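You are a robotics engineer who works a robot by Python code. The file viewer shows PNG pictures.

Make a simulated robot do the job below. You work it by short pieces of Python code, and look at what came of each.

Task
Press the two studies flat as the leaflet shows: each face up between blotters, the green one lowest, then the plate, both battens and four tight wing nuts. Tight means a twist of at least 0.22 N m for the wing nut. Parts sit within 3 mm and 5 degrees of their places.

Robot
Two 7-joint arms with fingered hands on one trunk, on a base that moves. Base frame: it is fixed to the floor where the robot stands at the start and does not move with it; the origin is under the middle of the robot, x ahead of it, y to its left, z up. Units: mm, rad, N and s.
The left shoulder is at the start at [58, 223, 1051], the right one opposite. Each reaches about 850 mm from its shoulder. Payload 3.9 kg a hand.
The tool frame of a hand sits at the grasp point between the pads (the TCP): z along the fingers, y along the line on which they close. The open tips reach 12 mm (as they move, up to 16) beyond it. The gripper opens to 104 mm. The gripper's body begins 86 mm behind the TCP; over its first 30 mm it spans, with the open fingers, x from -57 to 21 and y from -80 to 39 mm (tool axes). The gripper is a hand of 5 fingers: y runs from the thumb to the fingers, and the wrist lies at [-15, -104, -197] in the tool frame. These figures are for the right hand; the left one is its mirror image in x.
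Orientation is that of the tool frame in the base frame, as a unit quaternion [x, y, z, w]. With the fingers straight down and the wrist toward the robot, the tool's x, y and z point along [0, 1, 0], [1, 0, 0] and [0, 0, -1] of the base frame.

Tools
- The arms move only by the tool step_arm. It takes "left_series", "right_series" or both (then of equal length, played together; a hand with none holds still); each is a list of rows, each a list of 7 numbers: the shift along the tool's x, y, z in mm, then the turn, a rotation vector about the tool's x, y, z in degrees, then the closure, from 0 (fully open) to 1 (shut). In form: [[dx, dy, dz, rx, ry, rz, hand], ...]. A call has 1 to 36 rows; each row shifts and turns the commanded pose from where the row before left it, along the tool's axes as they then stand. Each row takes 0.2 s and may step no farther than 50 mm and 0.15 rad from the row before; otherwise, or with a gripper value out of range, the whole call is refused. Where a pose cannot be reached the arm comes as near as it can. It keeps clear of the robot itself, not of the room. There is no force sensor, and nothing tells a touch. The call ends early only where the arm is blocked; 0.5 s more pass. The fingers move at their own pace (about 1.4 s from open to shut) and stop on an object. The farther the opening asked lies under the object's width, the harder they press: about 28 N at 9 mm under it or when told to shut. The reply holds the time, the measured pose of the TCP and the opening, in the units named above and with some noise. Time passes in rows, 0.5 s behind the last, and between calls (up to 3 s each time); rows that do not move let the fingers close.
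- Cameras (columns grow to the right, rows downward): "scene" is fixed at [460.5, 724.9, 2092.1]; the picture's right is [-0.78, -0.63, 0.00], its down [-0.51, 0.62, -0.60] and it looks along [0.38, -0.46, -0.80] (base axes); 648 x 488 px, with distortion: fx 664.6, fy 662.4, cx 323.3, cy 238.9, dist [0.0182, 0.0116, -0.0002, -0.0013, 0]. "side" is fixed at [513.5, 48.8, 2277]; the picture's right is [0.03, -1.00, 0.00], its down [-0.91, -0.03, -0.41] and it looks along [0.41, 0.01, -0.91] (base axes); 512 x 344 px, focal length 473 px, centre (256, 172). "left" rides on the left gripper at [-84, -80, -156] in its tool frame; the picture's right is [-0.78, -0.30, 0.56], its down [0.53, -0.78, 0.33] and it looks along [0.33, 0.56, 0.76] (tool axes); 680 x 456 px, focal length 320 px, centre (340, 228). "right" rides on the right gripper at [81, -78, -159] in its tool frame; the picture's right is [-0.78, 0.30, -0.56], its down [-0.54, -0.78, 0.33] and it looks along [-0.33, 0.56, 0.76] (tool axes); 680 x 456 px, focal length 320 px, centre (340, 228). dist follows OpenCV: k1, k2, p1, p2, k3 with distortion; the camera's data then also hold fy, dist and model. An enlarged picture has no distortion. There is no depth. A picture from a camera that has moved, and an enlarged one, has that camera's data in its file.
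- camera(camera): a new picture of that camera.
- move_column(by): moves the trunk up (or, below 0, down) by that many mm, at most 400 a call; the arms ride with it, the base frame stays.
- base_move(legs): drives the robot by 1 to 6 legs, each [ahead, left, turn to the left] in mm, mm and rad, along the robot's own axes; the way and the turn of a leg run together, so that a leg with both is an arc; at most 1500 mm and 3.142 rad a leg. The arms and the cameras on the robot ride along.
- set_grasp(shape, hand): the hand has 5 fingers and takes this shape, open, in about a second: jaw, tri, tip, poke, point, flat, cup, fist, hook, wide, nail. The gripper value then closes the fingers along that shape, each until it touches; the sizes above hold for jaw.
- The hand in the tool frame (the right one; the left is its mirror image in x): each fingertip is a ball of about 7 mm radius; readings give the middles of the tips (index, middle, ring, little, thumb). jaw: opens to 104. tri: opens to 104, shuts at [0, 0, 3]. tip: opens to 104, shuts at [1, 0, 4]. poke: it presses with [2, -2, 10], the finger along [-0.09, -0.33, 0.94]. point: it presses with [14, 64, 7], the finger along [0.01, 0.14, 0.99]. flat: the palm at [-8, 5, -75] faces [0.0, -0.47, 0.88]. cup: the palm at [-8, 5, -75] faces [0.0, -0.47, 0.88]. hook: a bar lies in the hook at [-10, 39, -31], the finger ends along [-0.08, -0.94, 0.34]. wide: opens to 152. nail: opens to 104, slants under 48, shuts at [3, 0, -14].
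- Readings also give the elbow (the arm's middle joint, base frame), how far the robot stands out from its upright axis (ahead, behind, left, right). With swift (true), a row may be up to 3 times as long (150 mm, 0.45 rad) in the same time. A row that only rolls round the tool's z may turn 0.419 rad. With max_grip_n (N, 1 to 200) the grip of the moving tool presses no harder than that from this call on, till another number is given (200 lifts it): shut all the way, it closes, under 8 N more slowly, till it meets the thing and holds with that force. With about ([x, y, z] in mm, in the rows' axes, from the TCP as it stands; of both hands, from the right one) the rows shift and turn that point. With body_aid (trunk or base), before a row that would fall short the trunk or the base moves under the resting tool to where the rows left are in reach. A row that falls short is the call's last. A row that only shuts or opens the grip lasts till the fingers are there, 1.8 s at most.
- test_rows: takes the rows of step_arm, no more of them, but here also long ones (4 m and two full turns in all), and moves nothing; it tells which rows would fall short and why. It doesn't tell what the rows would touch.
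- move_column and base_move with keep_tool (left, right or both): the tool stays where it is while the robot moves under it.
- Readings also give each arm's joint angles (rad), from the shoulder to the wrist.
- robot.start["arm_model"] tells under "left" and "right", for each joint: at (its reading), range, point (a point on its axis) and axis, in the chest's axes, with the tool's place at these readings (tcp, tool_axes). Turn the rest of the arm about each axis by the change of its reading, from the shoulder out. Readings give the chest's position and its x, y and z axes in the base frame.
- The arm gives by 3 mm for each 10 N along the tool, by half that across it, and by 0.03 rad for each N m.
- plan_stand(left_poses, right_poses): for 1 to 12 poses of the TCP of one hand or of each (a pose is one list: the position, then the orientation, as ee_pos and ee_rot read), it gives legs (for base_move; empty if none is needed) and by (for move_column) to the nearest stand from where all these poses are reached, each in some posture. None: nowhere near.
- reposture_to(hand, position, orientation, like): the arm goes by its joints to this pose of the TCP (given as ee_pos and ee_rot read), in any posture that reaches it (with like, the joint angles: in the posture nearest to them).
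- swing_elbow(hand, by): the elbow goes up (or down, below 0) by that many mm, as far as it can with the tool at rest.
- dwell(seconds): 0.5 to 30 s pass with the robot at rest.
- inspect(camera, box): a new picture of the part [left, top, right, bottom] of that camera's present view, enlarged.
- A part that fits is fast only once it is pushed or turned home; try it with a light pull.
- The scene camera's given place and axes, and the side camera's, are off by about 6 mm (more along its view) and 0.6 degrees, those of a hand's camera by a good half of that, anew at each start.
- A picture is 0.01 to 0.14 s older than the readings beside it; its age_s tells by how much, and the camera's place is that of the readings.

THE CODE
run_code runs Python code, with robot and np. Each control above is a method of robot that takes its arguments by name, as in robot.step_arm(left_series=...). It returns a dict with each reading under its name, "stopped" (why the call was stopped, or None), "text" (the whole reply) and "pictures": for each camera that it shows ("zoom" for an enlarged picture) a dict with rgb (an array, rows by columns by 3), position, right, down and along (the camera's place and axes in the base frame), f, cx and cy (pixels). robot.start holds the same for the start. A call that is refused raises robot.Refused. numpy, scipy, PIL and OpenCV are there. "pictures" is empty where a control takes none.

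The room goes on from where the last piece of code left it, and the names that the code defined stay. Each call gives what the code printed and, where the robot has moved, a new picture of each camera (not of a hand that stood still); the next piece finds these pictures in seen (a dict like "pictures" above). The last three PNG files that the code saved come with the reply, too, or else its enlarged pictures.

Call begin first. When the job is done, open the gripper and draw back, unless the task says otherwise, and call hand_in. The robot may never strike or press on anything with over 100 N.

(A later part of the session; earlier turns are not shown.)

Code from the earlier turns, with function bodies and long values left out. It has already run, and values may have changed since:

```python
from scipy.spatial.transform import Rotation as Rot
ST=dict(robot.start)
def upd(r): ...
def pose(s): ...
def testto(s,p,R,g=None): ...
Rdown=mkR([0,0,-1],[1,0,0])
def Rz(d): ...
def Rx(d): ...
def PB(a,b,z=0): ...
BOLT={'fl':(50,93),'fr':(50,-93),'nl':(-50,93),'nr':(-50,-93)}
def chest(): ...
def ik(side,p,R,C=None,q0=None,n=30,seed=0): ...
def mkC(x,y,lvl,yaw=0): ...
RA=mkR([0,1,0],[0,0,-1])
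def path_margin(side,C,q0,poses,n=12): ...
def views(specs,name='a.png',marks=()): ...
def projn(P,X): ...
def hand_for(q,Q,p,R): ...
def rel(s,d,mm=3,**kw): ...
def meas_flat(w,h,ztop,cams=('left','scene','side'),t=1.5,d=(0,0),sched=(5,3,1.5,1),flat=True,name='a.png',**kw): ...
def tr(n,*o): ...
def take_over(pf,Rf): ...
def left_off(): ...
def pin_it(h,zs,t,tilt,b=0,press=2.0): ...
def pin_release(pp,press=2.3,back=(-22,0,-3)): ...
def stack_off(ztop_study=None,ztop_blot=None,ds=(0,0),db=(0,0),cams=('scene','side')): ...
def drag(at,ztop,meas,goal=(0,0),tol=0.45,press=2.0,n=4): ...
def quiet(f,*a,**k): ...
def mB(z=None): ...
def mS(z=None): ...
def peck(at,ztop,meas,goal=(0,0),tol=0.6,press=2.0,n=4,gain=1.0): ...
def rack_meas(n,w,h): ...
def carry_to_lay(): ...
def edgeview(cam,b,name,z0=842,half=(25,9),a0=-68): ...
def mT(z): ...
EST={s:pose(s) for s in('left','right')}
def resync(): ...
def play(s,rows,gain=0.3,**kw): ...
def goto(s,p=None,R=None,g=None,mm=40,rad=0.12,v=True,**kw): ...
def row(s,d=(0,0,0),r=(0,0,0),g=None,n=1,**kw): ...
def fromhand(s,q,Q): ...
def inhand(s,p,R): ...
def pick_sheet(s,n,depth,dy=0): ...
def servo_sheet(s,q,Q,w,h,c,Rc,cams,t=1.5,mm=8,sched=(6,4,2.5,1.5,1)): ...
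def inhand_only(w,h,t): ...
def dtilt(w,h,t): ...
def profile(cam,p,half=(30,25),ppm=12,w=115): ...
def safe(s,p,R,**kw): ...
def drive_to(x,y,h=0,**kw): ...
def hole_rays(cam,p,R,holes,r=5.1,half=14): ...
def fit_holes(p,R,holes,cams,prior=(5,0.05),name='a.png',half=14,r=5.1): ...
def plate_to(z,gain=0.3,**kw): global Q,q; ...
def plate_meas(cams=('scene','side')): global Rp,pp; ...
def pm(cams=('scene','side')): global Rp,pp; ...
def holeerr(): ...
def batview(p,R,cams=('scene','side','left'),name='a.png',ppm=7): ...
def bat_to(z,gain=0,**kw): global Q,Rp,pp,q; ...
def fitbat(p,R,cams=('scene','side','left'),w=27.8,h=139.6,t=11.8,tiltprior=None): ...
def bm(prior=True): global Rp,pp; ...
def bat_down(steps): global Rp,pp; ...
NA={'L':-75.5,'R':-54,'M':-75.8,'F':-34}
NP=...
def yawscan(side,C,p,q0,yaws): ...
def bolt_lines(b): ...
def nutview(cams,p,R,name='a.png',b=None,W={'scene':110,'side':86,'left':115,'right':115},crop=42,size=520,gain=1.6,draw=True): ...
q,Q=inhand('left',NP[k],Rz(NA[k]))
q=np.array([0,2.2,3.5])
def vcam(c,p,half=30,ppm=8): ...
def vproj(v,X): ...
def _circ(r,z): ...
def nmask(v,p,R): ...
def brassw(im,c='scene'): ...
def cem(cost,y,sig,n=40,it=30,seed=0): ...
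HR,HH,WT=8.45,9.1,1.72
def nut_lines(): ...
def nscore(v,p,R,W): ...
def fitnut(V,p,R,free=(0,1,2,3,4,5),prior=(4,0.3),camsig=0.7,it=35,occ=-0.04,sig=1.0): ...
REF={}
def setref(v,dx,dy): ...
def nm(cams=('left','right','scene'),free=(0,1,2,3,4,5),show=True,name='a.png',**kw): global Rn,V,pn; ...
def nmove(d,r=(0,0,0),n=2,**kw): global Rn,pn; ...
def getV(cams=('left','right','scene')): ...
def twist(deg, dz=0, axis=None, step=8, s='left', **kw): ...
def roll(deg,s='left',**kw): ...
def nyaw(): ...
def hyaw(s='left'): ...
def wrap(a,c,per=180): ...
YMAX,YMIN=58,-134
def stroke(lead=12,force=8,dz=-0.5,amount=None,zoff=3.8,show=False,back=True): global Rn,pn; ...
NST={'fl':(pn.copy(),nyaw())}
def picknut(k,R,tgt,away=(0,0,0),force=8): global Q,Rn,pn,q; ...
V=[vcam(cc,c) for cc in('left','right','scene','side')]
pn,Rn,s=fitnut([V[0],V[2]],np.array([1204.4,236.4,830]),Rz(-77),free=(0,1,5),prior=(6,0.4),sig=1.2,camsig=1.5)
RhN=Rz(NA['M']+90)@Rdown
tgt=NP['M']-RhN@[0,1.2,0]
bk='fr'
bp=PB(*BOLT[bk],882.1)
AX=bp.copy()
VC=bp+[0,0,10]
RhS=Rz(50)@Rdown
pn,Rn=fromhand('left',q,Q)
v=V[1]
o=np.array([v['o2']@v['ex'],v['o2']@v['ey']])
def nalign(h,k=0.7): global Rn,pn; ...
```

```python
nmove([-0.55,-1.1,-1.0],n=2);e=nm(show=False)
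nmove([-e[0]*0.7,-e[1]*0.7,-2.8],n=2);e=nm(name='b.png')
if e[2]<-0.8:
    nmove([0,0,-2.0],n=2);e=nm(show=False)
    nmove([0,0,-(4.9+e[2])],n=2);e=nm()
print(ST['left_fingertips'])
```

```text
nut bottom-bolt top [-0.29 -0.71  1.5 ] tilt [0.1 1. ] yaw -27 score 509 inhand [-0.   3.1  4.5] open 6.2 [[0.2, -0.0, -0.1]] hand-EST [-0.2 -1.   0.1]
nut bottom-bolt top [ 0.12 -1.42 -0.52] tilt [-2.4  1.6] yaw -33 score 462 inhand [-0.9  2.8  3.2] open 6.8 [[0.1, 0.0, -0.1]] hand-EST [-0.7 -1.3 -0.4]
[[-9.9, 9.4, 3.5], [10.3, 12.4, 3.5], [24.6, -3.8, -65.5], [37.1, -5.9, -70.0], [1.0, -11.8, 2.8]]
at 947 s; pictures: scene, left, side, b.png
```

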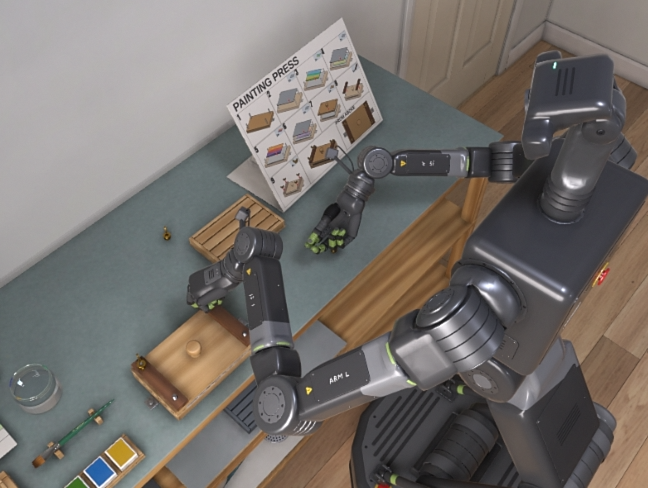

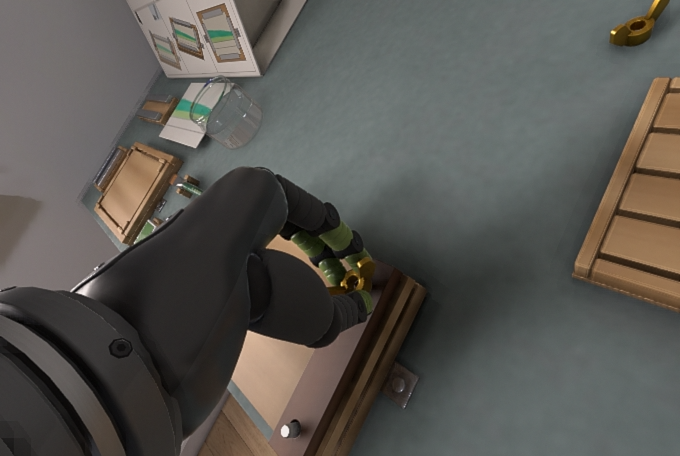

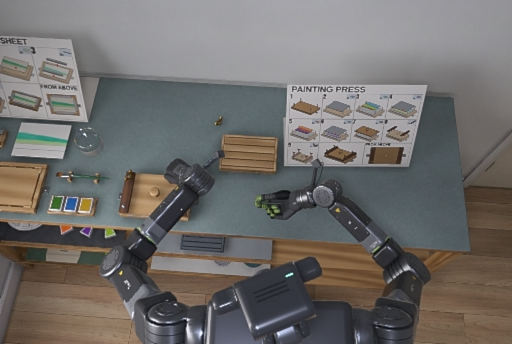

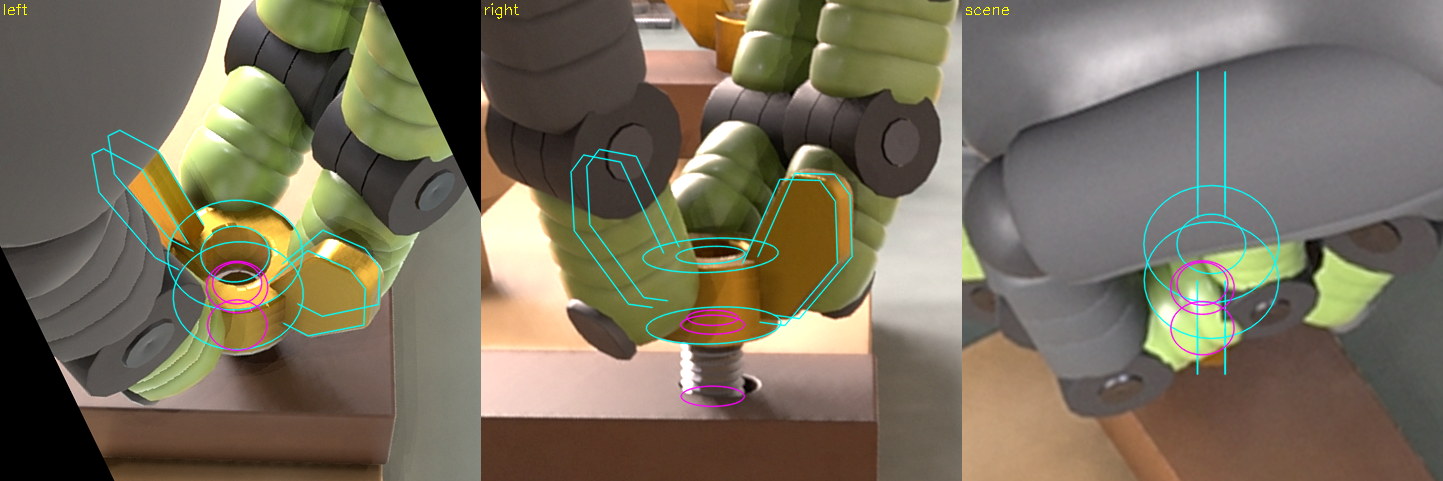

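```python
nmove([0,0.4,-1.8],n=2);e=nm(name='b.png')
if e[2]<-1.6:
    nmove([0,0,-(4.7+e[2])],n=2);e=nm()
print(ST['left_fingertips'])
```

```text
nut bottom-bolt top [ 0.72 -1.73 -2.61] tilt [-5.9  3.3] yaw -30 score 467 inhand [-2.6  1.5  3.9] open 6.0 [[0.2, 0.3, 0.0]] hand-EST [-1.2  0.4 -0.1]
nut bottom-bolt top [ 0.27  0.11 -5.03] tilt [-1.7  0.5] yaw -27 score 430 inhand [-0.9  2.1  4.7] open 5.5 [[0.1, 0.2, 0.0]] hand-EST [-0.1  0.2  0.5]
[[-9.0, 11.2, 5.5], [10.3, 12.4, 3.5], [24.6, -3.8, -65.5], [37.1, -5.9, -70.0], [0.0, -12.1, 4.0]]
at 949 s; pictures: scene, left, side, b.png, a.png
```

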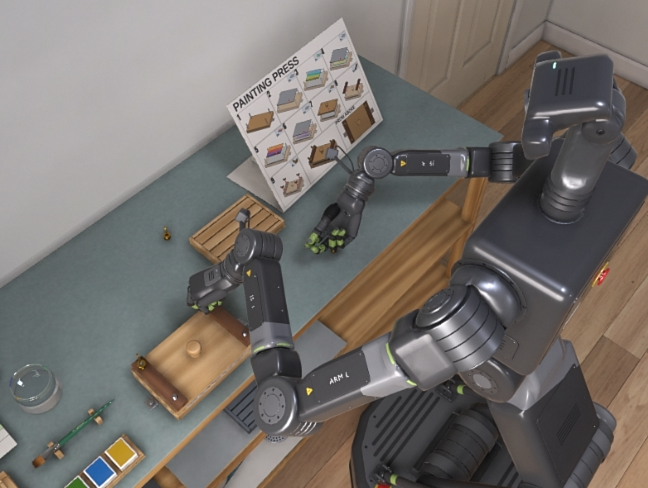

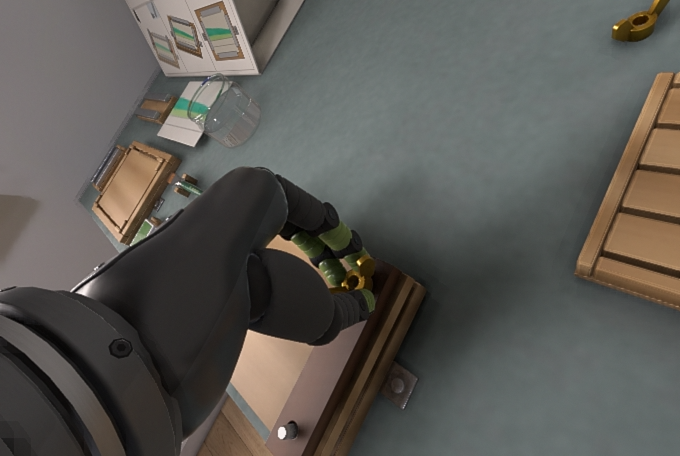

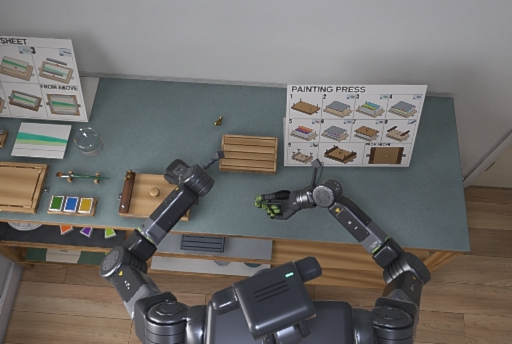

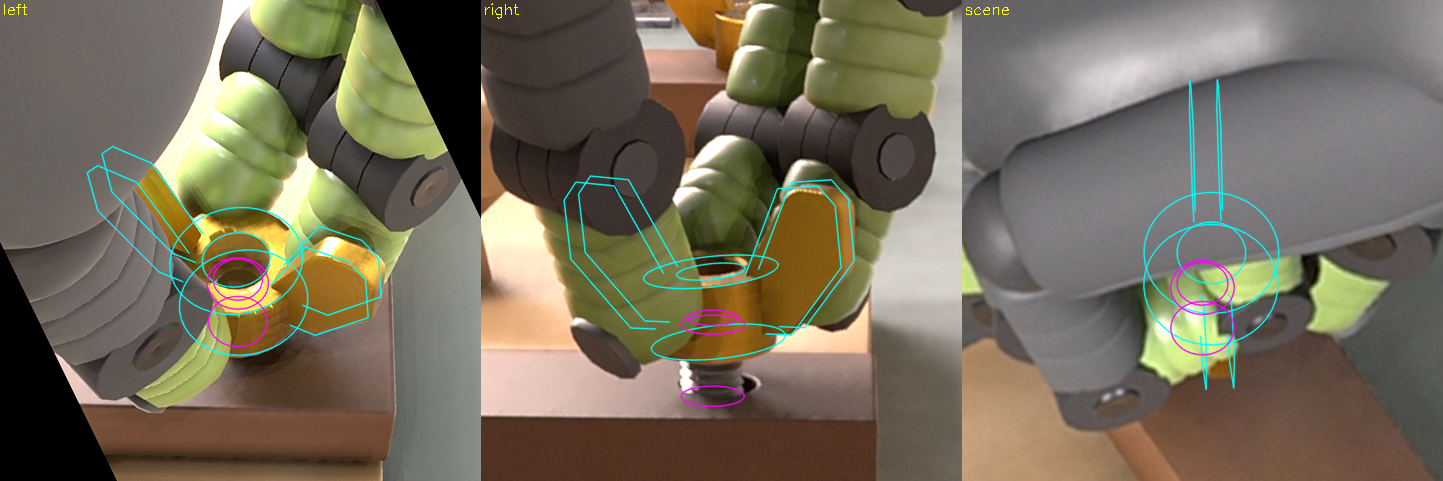

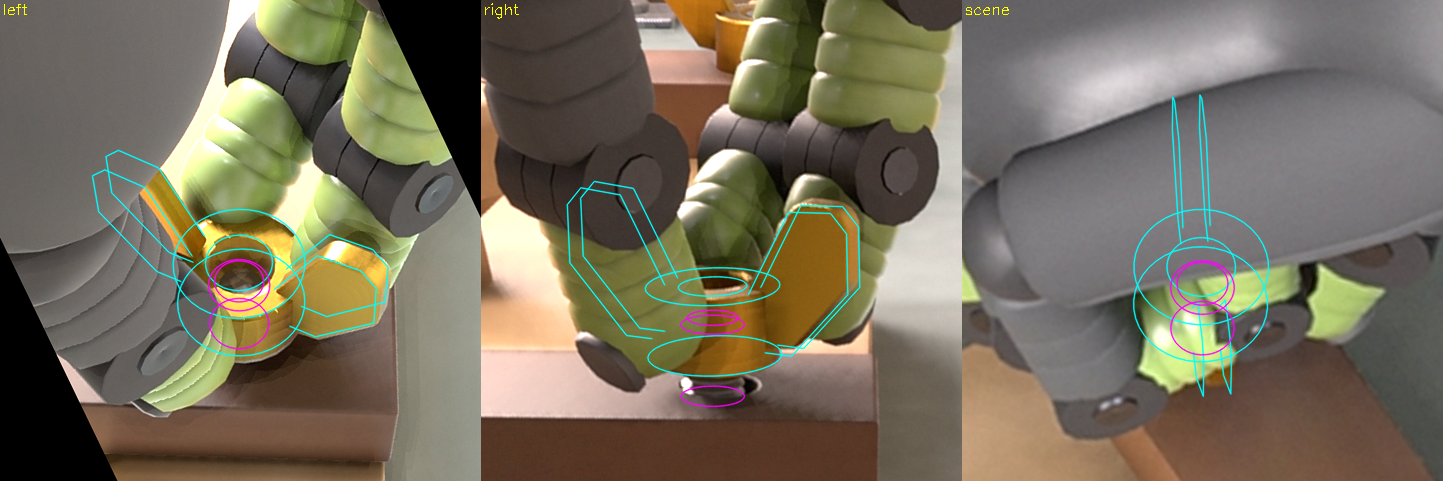

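```python
def stroke(lead=12,force=6,amount=None,zoff=3.8,show=False,back=True,zmin=885.6):
    global pn,Rn
    y0=wrap(nyaw()+90-lead,YMAX-90+8);y0=min(y0,YMAX)
    R=Rz(y0)@Rdown;z=max(pn[2]+zoff,zmin);p=np.array([AX[0],AX[1],z])-R@[0,1.0,0];dz=-min(0.5,z-zmin)
    if abs(y0-hyaw())>12: roll(y0-hyaw())
    goto('left',p+[0,0,8],R,mm=12,v=False);goto('left',p,R,mm=5,v=False)
    row('left',g=1.0,n=1,max_grip_n=force,gain=0);row('left',n=1,gain=0);o1=ST['left_opening']
    a=(y0-YMIN) if amount is None else min(amount,y0-YMIN)
    r=twist(-a,dz=dz);p1,R1=pose('left');lag=np.degrees(Rot.from_matrix(R1@EST['left'][1].T).as_rotvec()[2])
    if r.get('stopped'): raise RuntimeError(r['stopped'])
    print('stroke from %.0f by %.0f open %.1f->%.1f lag %.1f'%(y0,a,o1,ST['left_opening'],lag),np.array(ST['left_fingertips'])[[0,1,4]].tolist())
    Rn=Rz(nyaw()-(a-(17-lead)))
    if not back: return
    return release(a-(17-lead),show)
def release(exp=0,show=False):
    row('left',g=0.68,n=1,gain=0);row('left',d=(0,0,28),n=2);goto('left',R=Rz(hyaw())@Rdown,v=False);roll(45-hyaw())
    ye=nyaw();e=nm(show=show);print('  turned %.0f'%(exp-wrap(nyaw()-ye,0,360)))
    return e
print(hyaw());a=hyaw()-YMIN
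twist(-a,dz=-0.3);Rn=Rz(nyaw()-a);e=release(a,show=True)
```

```text
50.03888217873027
nut bottom-bolt top [-0.29 -0.16 -5.23] tilt [-0.5 -0.2] yaw 155 score 883 inhand [ 0.9 -1.6 33.8] open 34.4 [[0.1, -0.1, 0.1]] hand-EST [-0.3 -0.1  0.6]
  turned 177
at 960 s; pictures: scene, right, left, side, a.png
```

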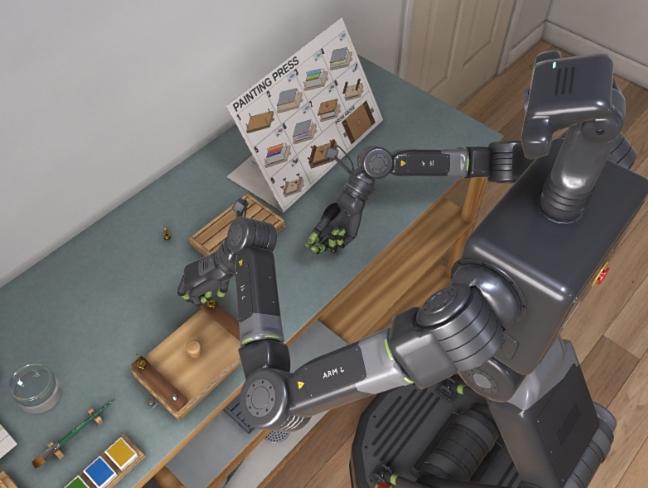

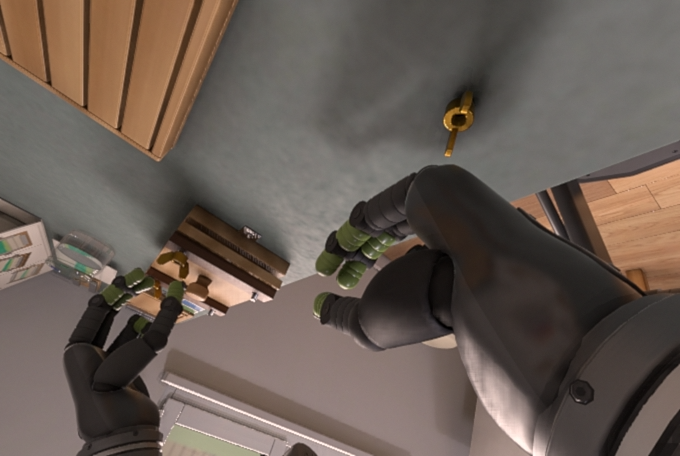

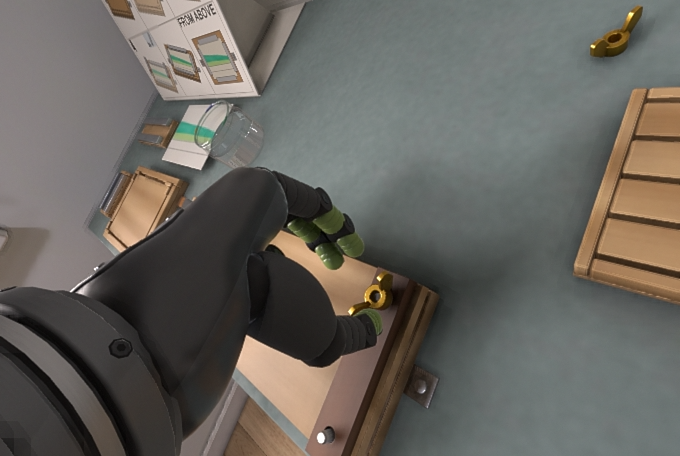

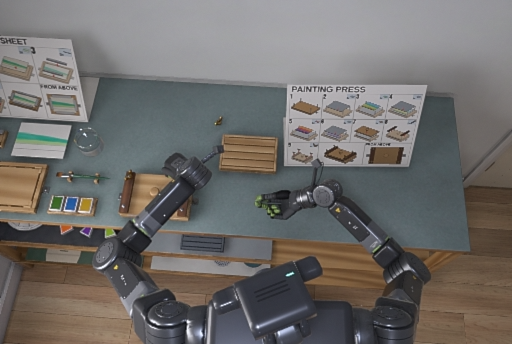

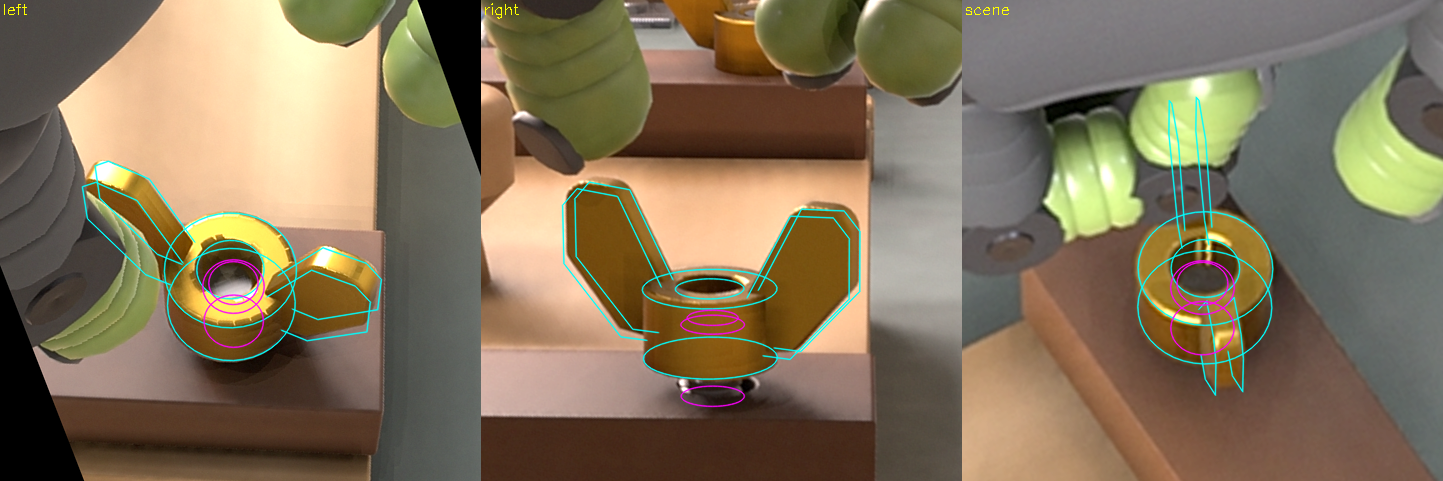

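```python
for i in range(6):
    z0=e[2];e=stroke(show=(i==5))
    if e[2]<-9.2 or (i>0 and z0-e[2]<0.05): nm();break
```

```text
stroke from 53 by 187 open 9.2->9.3 lag 0.3 [[-8.7, 11.9, 4.5], [9.4, 11.4, 3.8], [0.6, -12.2, 2.4]]
nut bottom-bolt top [-0.06 -0.2  -5.97] tilt [-0.6  0. ] yaw -24 score 873 inhand [-1.5 -0.3 31.9] open 33.7 [[-0.3, 0.4, 0.3]] hand-EST [-0.5  0.1  0.1]
  turned 180
stroke from 54 by 188 open 9.7->8.2 lag 0.5 [[-9.3, 11.5, 3.5], [9.1, 9.9, 5.0], [0.8, -12.6, 2.9]]
nut bottom-bolt top [-0.12 -0.13 -6.57] tilt [-0.5 -0.1] yaw 155 score 871 inhand [ 1.6 -0.9 33. ] open 34.1 [[-0.4, 0.4, 0.3]] hand-EST [ 0.4 -0.3  0.4]
  turned 181
stroke from 53 by 187 open 9.2->11.4 lag -0.0 [[-9.2, 12.0, 4.0], [9.2, 10.0, 2.4], [0.5, -13.0, 1.5]]
nut bottom-bolt top [-0.2  -0.11 -7.23] tilt [-0.5 -0.1] yaw -23 score 847 inhand [ 0.6 -0.3 33.9] open 31.4 [[0.2, -0.1, 0.0]] hand-EST [-0.2 -0.6  0.8]
  turned 178
stroke from 55 by 189 open 7.6->6.8 lag 0.0 [[-9.2, 10.4, 3.6], [8.0, 10.4, 4.2], [-0.2, -13.0, 3.2]]
nut bottom-bolt top [-0.15 -0.06 -7.9 ] tilt [-0.8 -0.1] yaw 153 score 819 inhand [-1.1  0.1 32.7] open 33.0 [[0.1, -0.0, 0.0]] hand-EST [-0.5 -0.   0.2]
  turned 184
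stroke from 51 by 185 open 8.1->6.0 lag 0.7 [[-9.0, 12.0, 4.7], [7.9, 10.7, 5.1], [0.2, -12.0, 3.5]]
nut bottom-bolt top [-0.29 -0.16 -8.39] tilt [-0.4 -0. ] yaw -27 score 815 inhand [ 0.9 -1.  33.9] open 34.9 [[0.1, -0.0, 0.2]] hand-EST [ 0.1 -0.6  0.9]
  turned 180
stroke from 51 by 185 open 7.5->7.3 lag -0.1 [[-9.1, 11.4, 5.6], [9.0, 7.4, 3.5], [0.1, -12.3, 3.1]]
nut bottom-bolt top [-0.24 -0.09 -8.98] tilt [-0.2  0.2] yaw 160 score 824 inhand [ 1.2 -1.3 31.9] open 34.7 [[-0.3, 0.4, 0.3]] hand-EST [-0.2 -0.   0.3]
  turned 173
at 1047 s; pictures: scene, right, left, side, a.png
```

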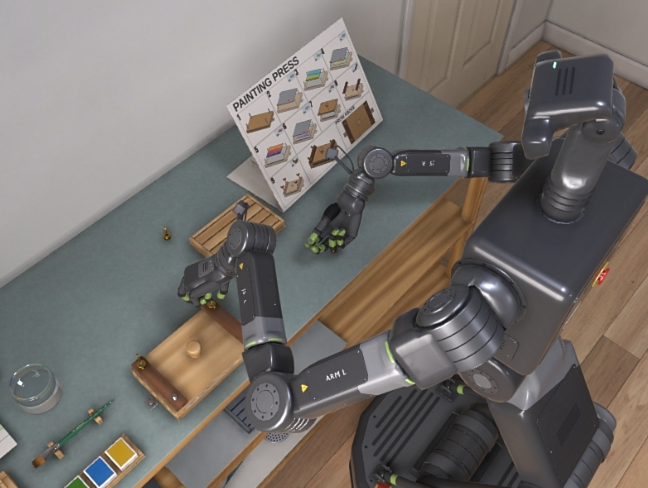

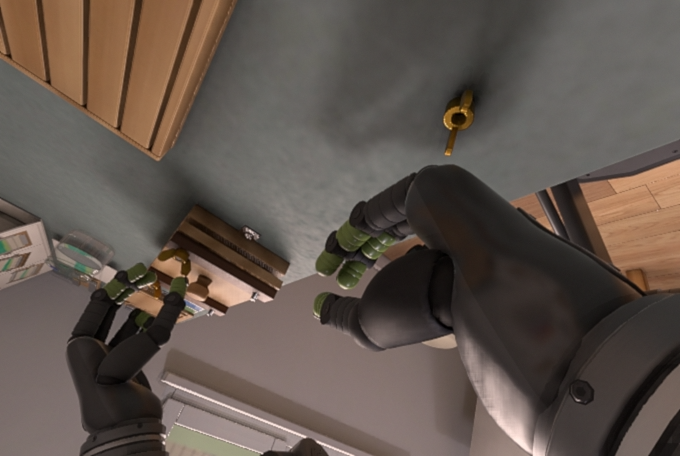

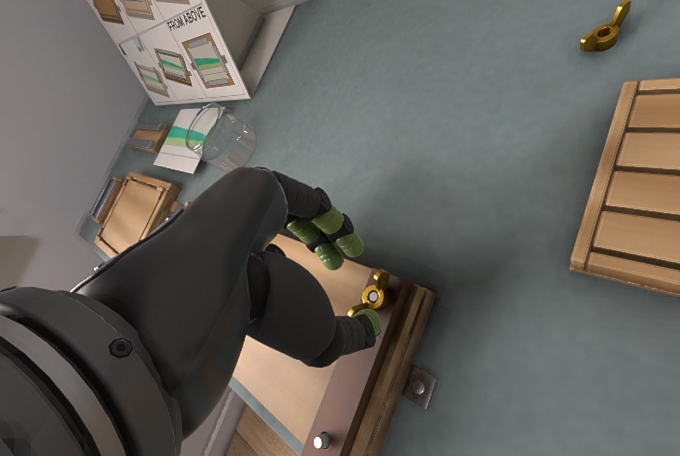

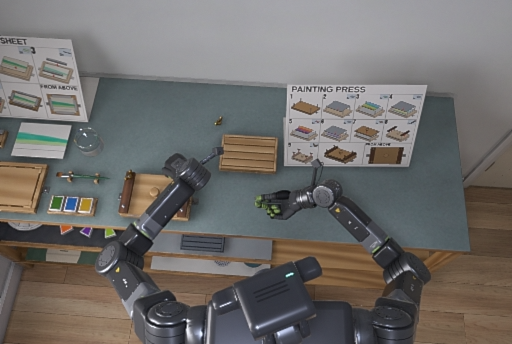

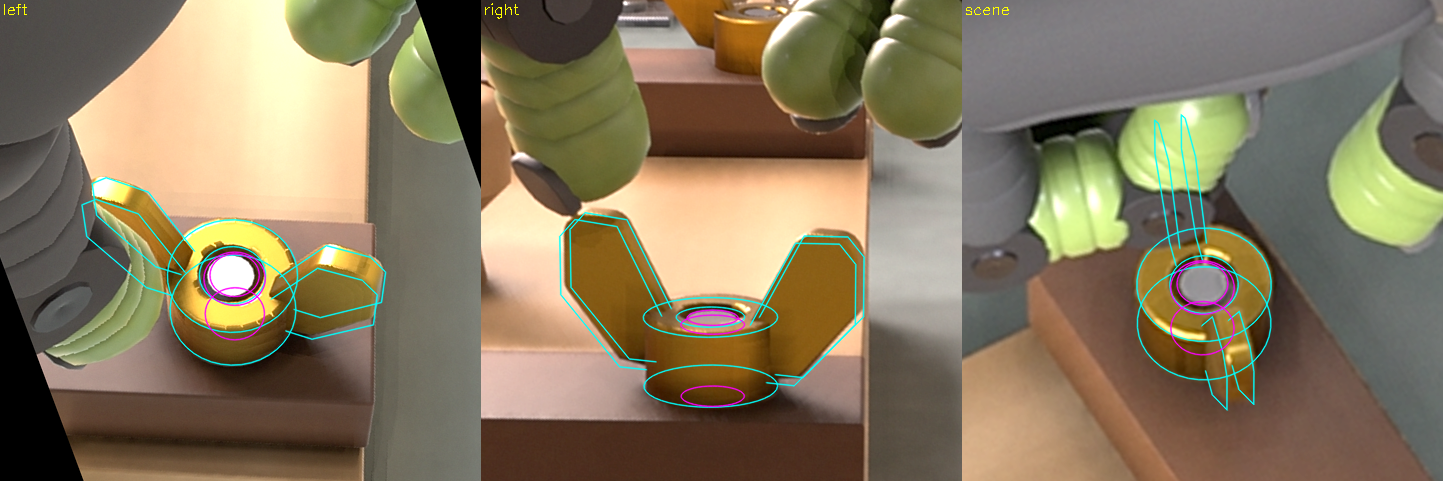

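```python
NST['fr']=(pn.copy(),nyaw())
row('left',d=(0,0,80),n=3)
q0=[0.9,0.5,-0.8,1.4,0.4,-1.3,0.9]
def best(side,C,p,R):
    o=ik(side,p,R,C,q0=np.array(q0));return None if not o else (round(o[0][0],2),o[0][1].round(1).tolist())
for x in (500,440):
  for y in (15,-60,-150,-250):
    print('R',x,y,best('left',mkC(x,y,2),NP['R']+[0,0,3],Rz(36)@Rdown),best('left',mkC(x,y,2),NP['R']+[0,0,100],Rz(36)@Rdown))
for lvl in (-1,0,1):
  for y in (0,-100,-200,-300):
    print('F',lvl,y,[best('left',mkC(600,y,lvl),NP['F']+[0,0,3],Rz(a)@Rdown) for a in(56,40)])
for lvl in (0,1):
  for yaw in (20,35):
    for y in (-150,-300):
      print('F yawed',lvl,yaw,y,[best('left',mkC(600,y,lvl,yaw),NP['F']+[0,0,3],Rz(a)@Rdown) for a in(56,40)])
```

```text
R 500 15 (0.26, [0.8, -0.1, -1.0, 1.0, -0.1, -1.6, 1.6]) (0.2, [0.9, -0.1, -1.0, 1.2, 0.0, -1.8, 1.5])
R 500 -60 (0.42, [0.7, 0.1, -1.0, 1.3, -0.0, -1.6, 1.5]) (0.18, [0.8, 0.1, -1.0, 1.5, 0.1, -1.8, 1.4])
R 500 -150 (0.46, [0.7, 0.3, -0.9, 1.4, 0.0, -1.5, 1.4]) (0.23, [0.8, 0.3, -0.9, 1.6, 0.1, -1.8, 1.4])
R 500 -250 (0.57, [0.6, 0.5, -0.9, 1.5, 0.1, -1.4, 1.3]) (0.34, [0.7, 0.6, -0.8, 1.7, 0.3, -1.7, 1.3])
R 440 15 (0.13, [0.9, -0.3, -1.0, 0.6, -0.0, -1.3, 1.5]) (0.22, [1.0, -0.2, -1.0, 0.9, 0.1, -1.6, 1.4])
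R 440 -60 (0.37, [0.8, -0.0, -1.0, 0.9, 0.0, -1.4, 1.4]) (0.35, [0.9, 0.0, -0.9, 1.2, 0.1, -1.7, 1.4])
R 440 -150 (0.59, [0.8, 0.2, -0.9, 1.1, 0.1, -1.4, 1.4]) (0.37, [0.9, 0.2, -0.9, 1.3, 0.2, -1.6, 1.3])
R 440 -250 (0.69, [0.7, 0.4, -0.8, 1.2, 0.2, -1.3, 1.3]) (0.46, [0.8, 0.5, -0.8, 1.4, 0.2, -1.6, 1.2])
F -1 0 [(0.19, [1.8, 0.1, -0.7, 0.7, 0.2, -1.8, 1.2]), (0.25, [1.7, 0.2, -0.7, 0.9, 0.3, -1.8, 1.0])]
F -1 -100 [(0.25, [1.8, 0.3, -0.7, 0.8, 0.2, -1.8, 1.0]), (0.32, [1.7, 0.4, -0.7, 0.9, 0.4, -1.7, 0.8])]
F -1 -200 [(0.39, [1.8, 0.4, -0.7, 0.6, 0.3, -1.6, 0.9]), (0.45, [1.8, 0.5, -0.7, 0.8, 0.4, -1.6, 0.7])]
F -1 -300 [None, (0.32, [1.9, 0.5, -0.7, 0.4, 0.4, -1.3, 0.4])]
F 0 0 [None, (0.49, [1.5, 0.1, -0.8, 0.6, 0.2, -1.4, 1.0])]
F 0 -100 [(0.17, [1.6, 0.1, -0.7, 0.2, 0.2, -1.3, 1.1]), (0.57, [1.5, 0.3, -0.7, 0.6, 0.3, -1.3, 0.9])]
F 0 -200 [None, (0.33, [1.6, 0.3, -0.7, 0.4, 0.4, -1.2, 0.7])]
F 0 -300 [None, None]
F 1 0 [None, None]
F 1 -100 [None, None]
F 1 -200 [None, None]
F 1 -300 [None, None]
F yawed 0 20 -150 [None, None]
F yawed 0 20 -300 [None, None]
F yawed 0 35 -150 [None, None]
F yawed 0 35 -300 [None, None]
F yawed 1 20 -150 [None, None]
F yawed 1 20 -300 [None, None]
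F yawed 1 35 -150 [None, None]
F yawed 1 35 -300 [None, None]
at 1048 s; pictures: scene, right, left, side
```

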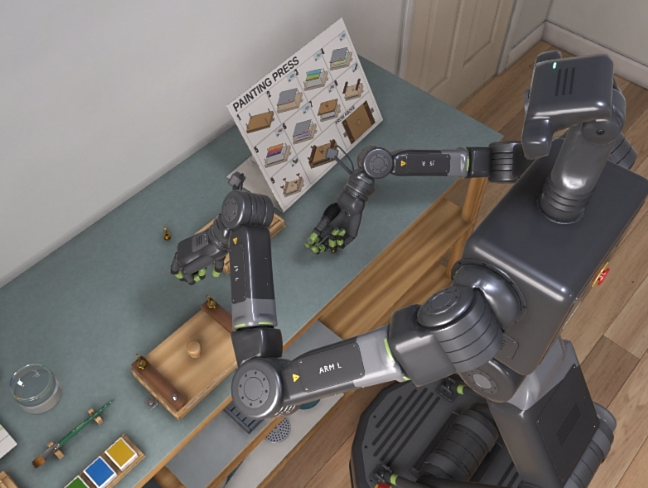

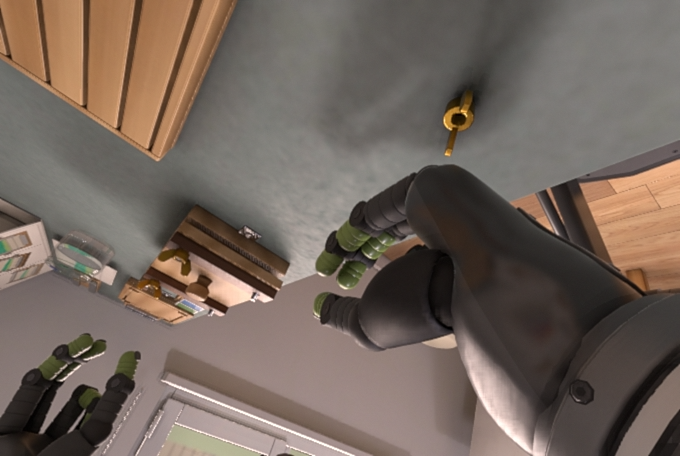

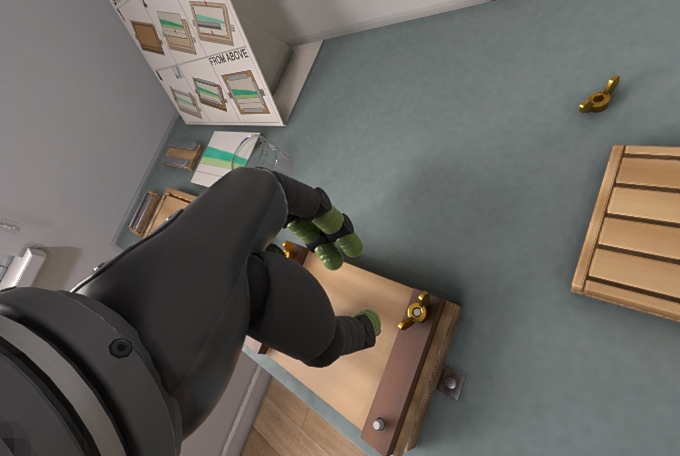

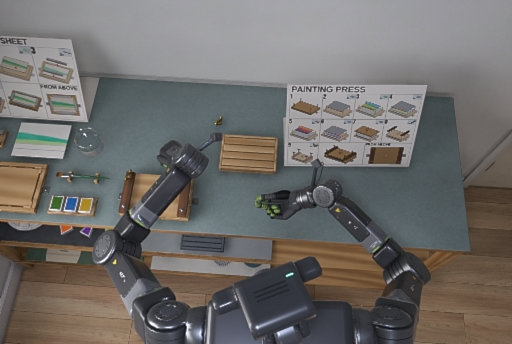

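```python
safe('right',np.array([1010,-20,1050.]),RA)
safe('right',np.array([990,-90,1200.]),Rz(-10)@Rx(-30)@RA)
safe('left',np.array([1200,280,1130.]),Rz(20)@Rdown)
drive_to(602,-45,0)
for i in range(2):
    r=upd(robot.move_column(by=-105));resync();print(ST['chest position'],pose('left')[0],pose('right')[0],ST['left_elbow'],ST['right_elbow'])
    if r.get('stopped'): break
k='F';RhN=Rz(44)@Rdown
print(path_margin('left',chest(),ST['left_joint angles'],[(NP[k]+[0,0,60],RhN),(NP[k]+[0,0,2],RhN)]))
```

```text
right at [1010.3  -21.2 1049.5] err [ 0.3 -1.2 -0.5] rot [ 0.   0.  -0.2] open 6.4
right at [ 991.5  -89.4 1200.1] err [1.5 0.6 0.1] rot [-0.3 -0.1 -0. ] open 6.4
left at [1202.3  280.5 1129.7] err [ 2.3  0.5 -0.3] rot [-0.1  0.1  0. ] open 34.7
robot [601.2, -44.9, 0.004] chest [574.3, -46.0, 1255.9]
[589.6, -45.0, 1150.1] [1205.3  223.9 1025.4] [ 993.1 -146.9 1096.7] [902.9, 306.3, 1020.3] [870.0, -486.4, 1101.9]
STOPPED: the arm was blocked; the commanded pose is now the measured one
[629.0, -44.1, 1040.7] [1206.1  223.6  919. ] [ 993.5 -146.7  988.4] [930.5, 292.8, 883.6] [904.4, -486.8, 986.6]
[(0.02, [1.6, 0.1, -0.4, 0.7, -0.0, -1.6, 0.9], [989.0, 200.0, 988.0]), (0.45, [1.5, 0.1, -0.5, 0.7, -0.0, -1.5, 0.9], [982.0, 203.0, 954.0])]
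at 1059 s; pictures: scene, right, left, side
```

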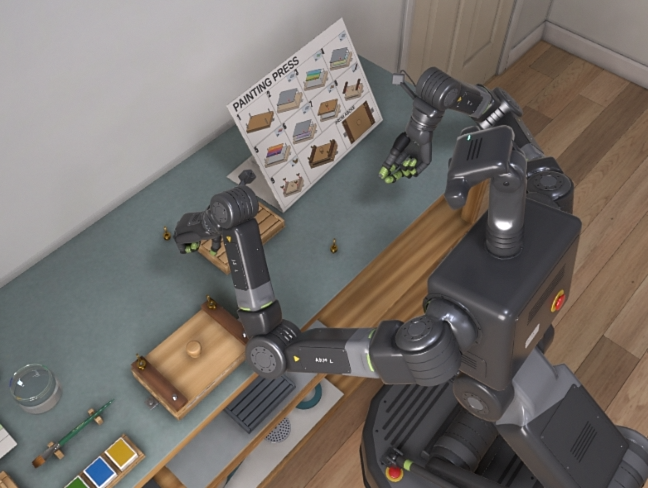

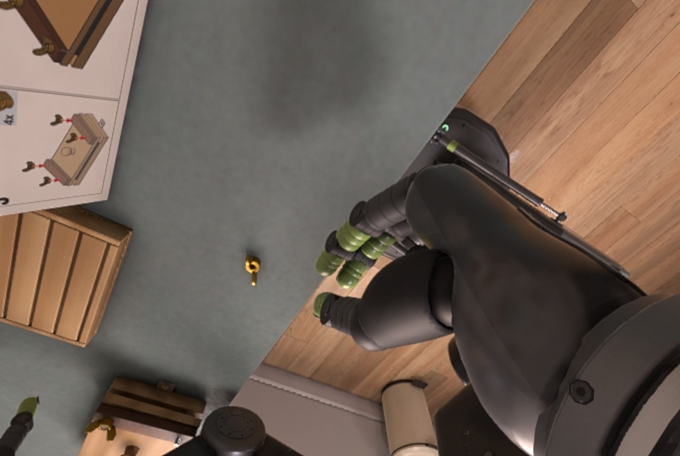

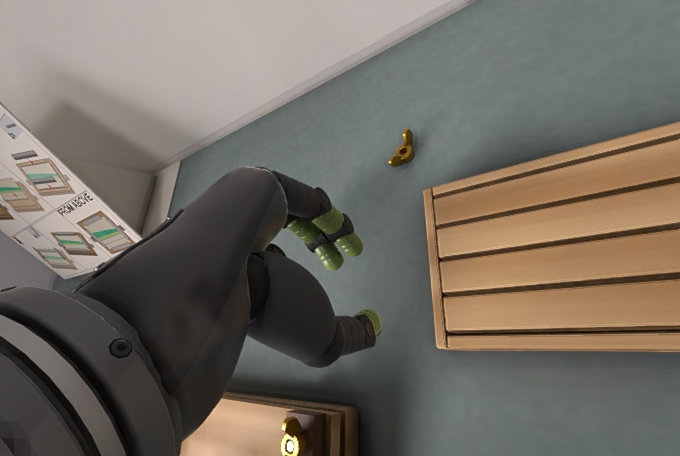

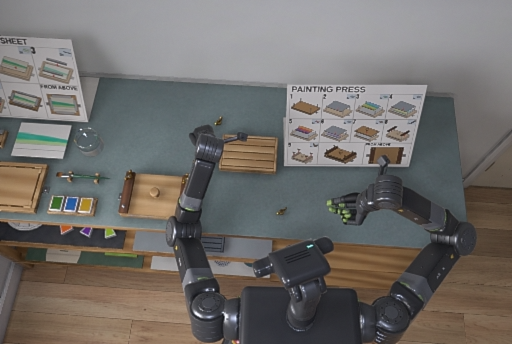

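```python
print(r['text'][-900:])
views([('scene',PB(-60,-93,870),140),('side',PB(-60,-93,870),100),('right',PB(-60,-93,870),200)],'b.png')
r=upd(robot.move_column(by=40));resync();print(ST['chest position'],pose('left')[0],ST['left_elbow'])
r=upd(robot.swing_elbow(hand='left',by=110));resync();print(ST['chest position'],pose('left')[0],ST['left_elbow'],ST['left_joint angles'])
views([('scene',PB(0,0,870),170),('side',PB(0,0,870),120),('right',PB(0,-60,860),250)],'a.png')
```

```text
tri
left_fingertips: [[-8.0, 23.7, 4.2], [8.7, 24.0, 4.1], [25.4, -7.3, -55.3], [36.1, -8.4, -62.4], [1.3, -24.9, 3.2]]
left_joint angles: [1.189, 0.37, -0.304, 1.705, 0.269, -2.016, 0.552]
left_elbow: [930.5, 292.8, 883.6]
right_ee_pos: [993.5, -146.7, 988.4]
right_ee_rot: [0.864, -0.076, 0.041, -0.496]
right_opening: 6.4
right_shape: tri
right_fingertips: [[9.3, 10.1, 3.8], [-8.7, 10.6, 3.5], [-25.3, -7.4, -55.0], [-36.2, -7.6, -62.0], [-0.4, -11.7, 3.6]]
right_joint angles: [1.494, 0.775, -0.672, 2.189, -1.299, 1.857, 0.03]
right_elbow: [904.4, -486.8, 986.6]
trunk travel left (down, up): [-159.0, 233.0]
robot x, y, heading: [601.2, -44.5, 0.004]
stands out: [663.0, 428.0, 406.0, 521.0]
chest position: [629.0, -44.1, 1040.7]
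chest axes: [[0.9814, 0.0035, -0.1918], [-0.0035, 1.0, 0.0002], [0.1918, 0.0004, 0.9814]]
stopped: the arm was blocked; the commanded pose is now the measured one
[612.8, -44.5, 1081.0] [1207.8  222.9  957.4] [922.4, 268.6, 922.5]
[613.2, -44.0, 1081.4] [1206.5  223.7  958.6] [897.0, 388.5, 1032.1] [1.485, 0.738, -0.991, 1.637, 0.834, -1.696, 0.998]
at 1062 s; pictures: scene, right, left, side, b.png, a.png
```

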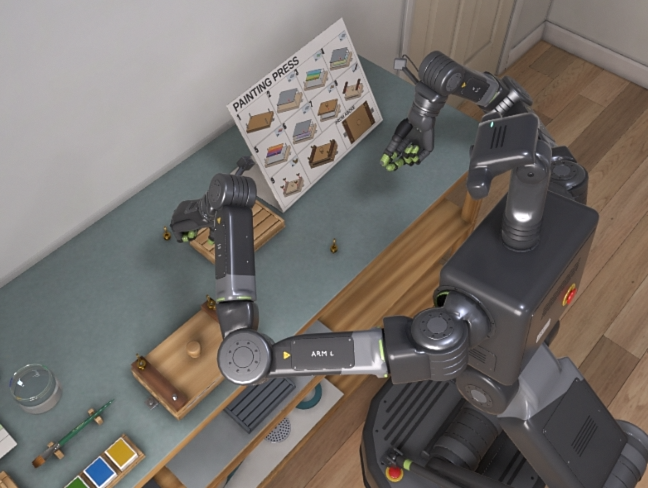

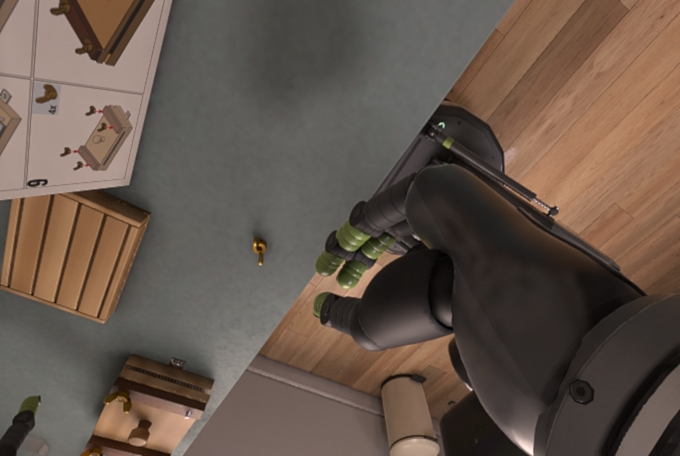

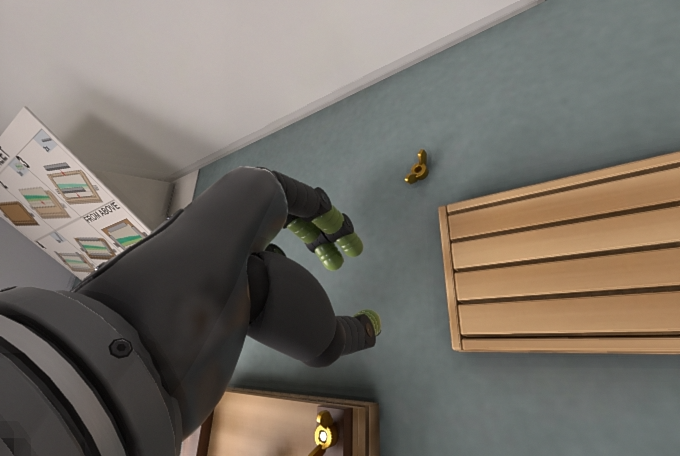

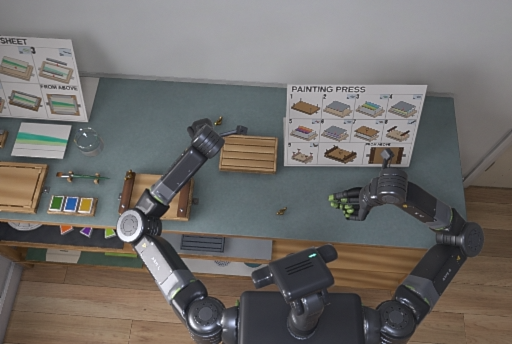

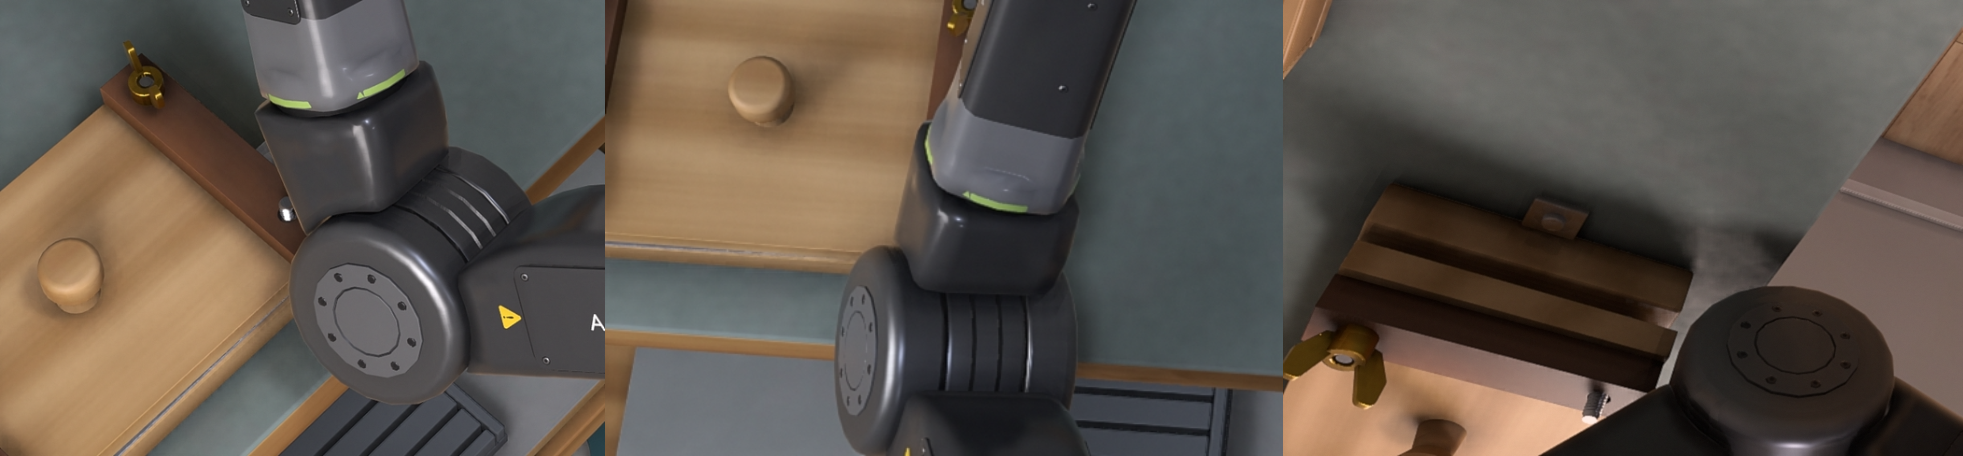

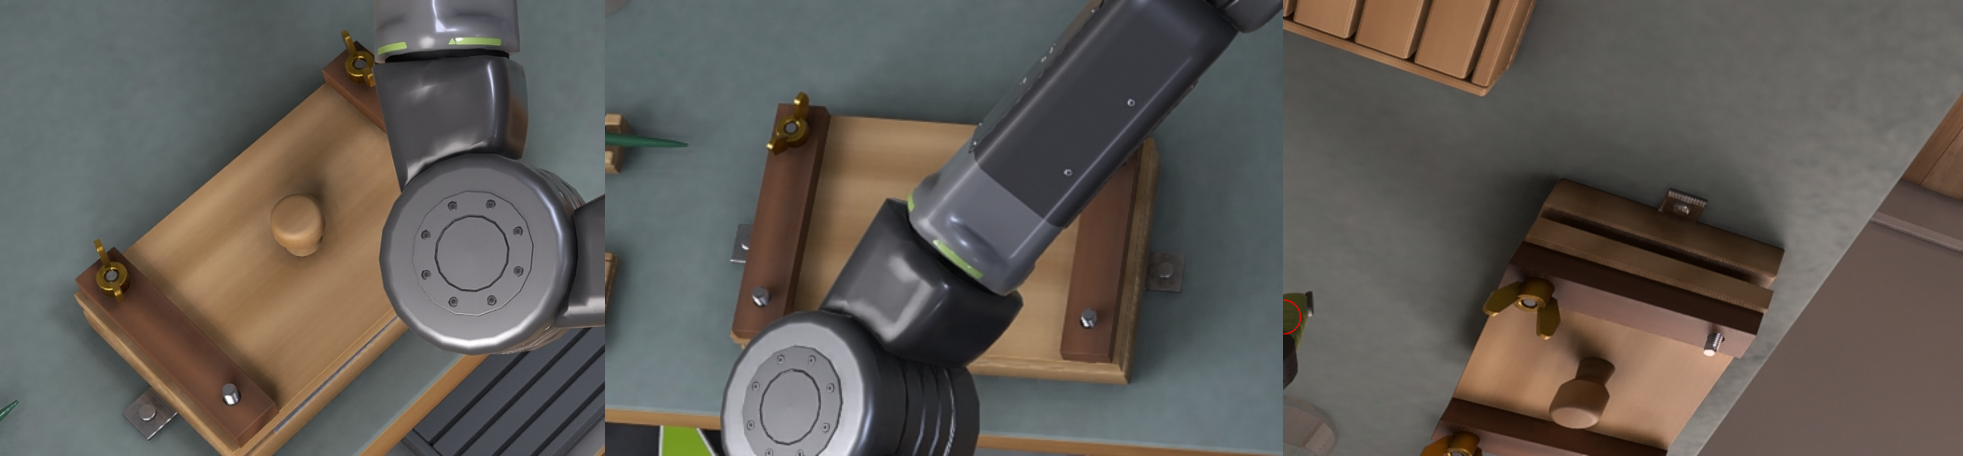

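```python
safe('left',np.array([1310,205,930.]),Rz(35)@Rdown,mm=25)
print(ST['left_elbow'],ST['left_joint angles'])
print(testto('left',NP[k]+[0,0,2],RhN)[:700])
c,Rc=chest();print(path_margin('left',(c,Rc),ST['left_joint angles'],[(NP[k]+[0,0,60],RhN),(NP[k]+[0,0,2],RhN)]))
```

```text
left at [1309.7  203.9  929.8] err [-0.3 -1.1 -0.2] rot [-0.1  0.1  0.1] open 34.7
[953.6, 295.3, 1047.1] [1.576, 0.405, -1.089, 1.04, 0.651, -1.58, 1.07]
every row is in reach
left fingertips at the last pose, as now bent (base frame): [[1380.0, 225.0, 829.0], [1368.0, 237.0, 829.0], [1334.0, 227.0, 888.0], [1326.0, 234.0, 895.0], [1338.0, 197.0, 830.0]]
[(0.44, [1.6, 0.2, -1.1, 0.5, 0.6, -1.4, 1.1], [976.0, 213.0, 1059.0]), (0.4, [1.5, 0.1, -1.1, 0.4, 0.6, -1.3, 1.1], [973.0, 209.0, 1032.0])]
at 1064 s; pictures: scene, left, side
```

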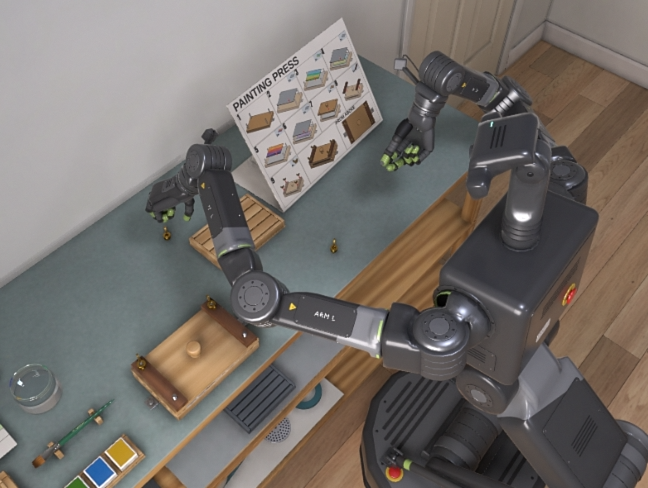

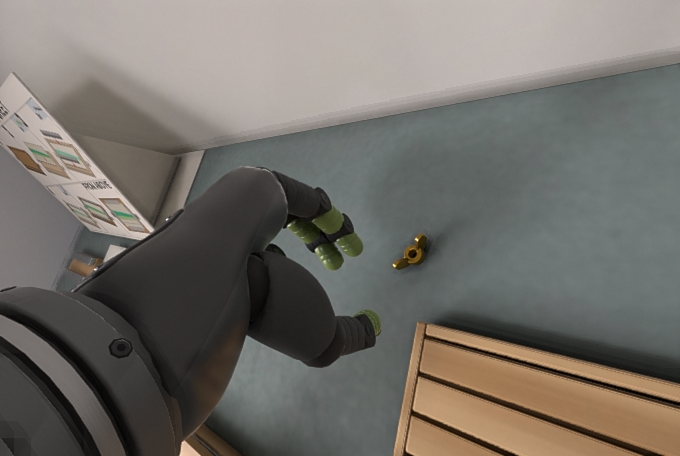

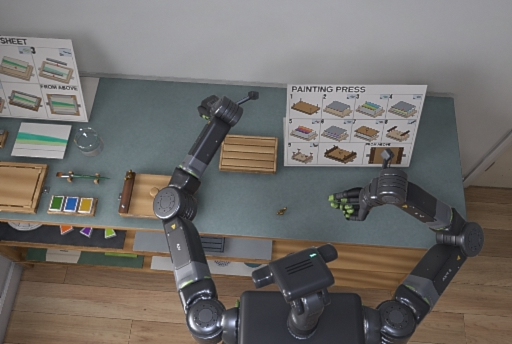

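```python
RhN=Rz(48)@Rdown
tgt=NP['F']-RhN@[0,1.2,0];tgt[2]=832.0
safe('left',tgt+[0,0,60],RhN,g=0.73,mm=20)
safe('left',tgt+[0,0,28],RhN,mm=15)
print(ST['left_elbow'],ST['left_joint angles'],testto('left',tgt,RhN)[:60])
V=[vcam(cc,NP['F']) for cc in('left','scene')];pn,Rn,s=fitnut(V,NP['F'],Rz(NA['F']),free=(0,1,5),camsig=1.5);print(pn,nyaw(),[v['o2'] for v in V])
views([('scene',NP[k],110),('side',NP[k],86),('left',NP[k],250)],'b.png',marks=[NP[k]])
```

```text
left at [1355.4  212.6  891.6] err [-0.35  0.54 -0.4 ] rot [0.1 0.1 0.2] open 29.7
left at [1355.6  212.7  860. ] err [-0.15  0.64  0.  ] rot [0.  0.1 0.1] open 29.7
[973.5, 203.7, 1048.8] [1.587, 0.131, -1.114, 0.438, 0.539, -1.353, 1.141] every row is in reach
left fingertips at the last pose, as n
[1356.31  213.52  830.  ] -34.2193083857218 [array([ 0.43, -0.01, -0.01]), array([0., 0., 0.])]
at 1067 s; pictures: scene, left, side, b.png
```

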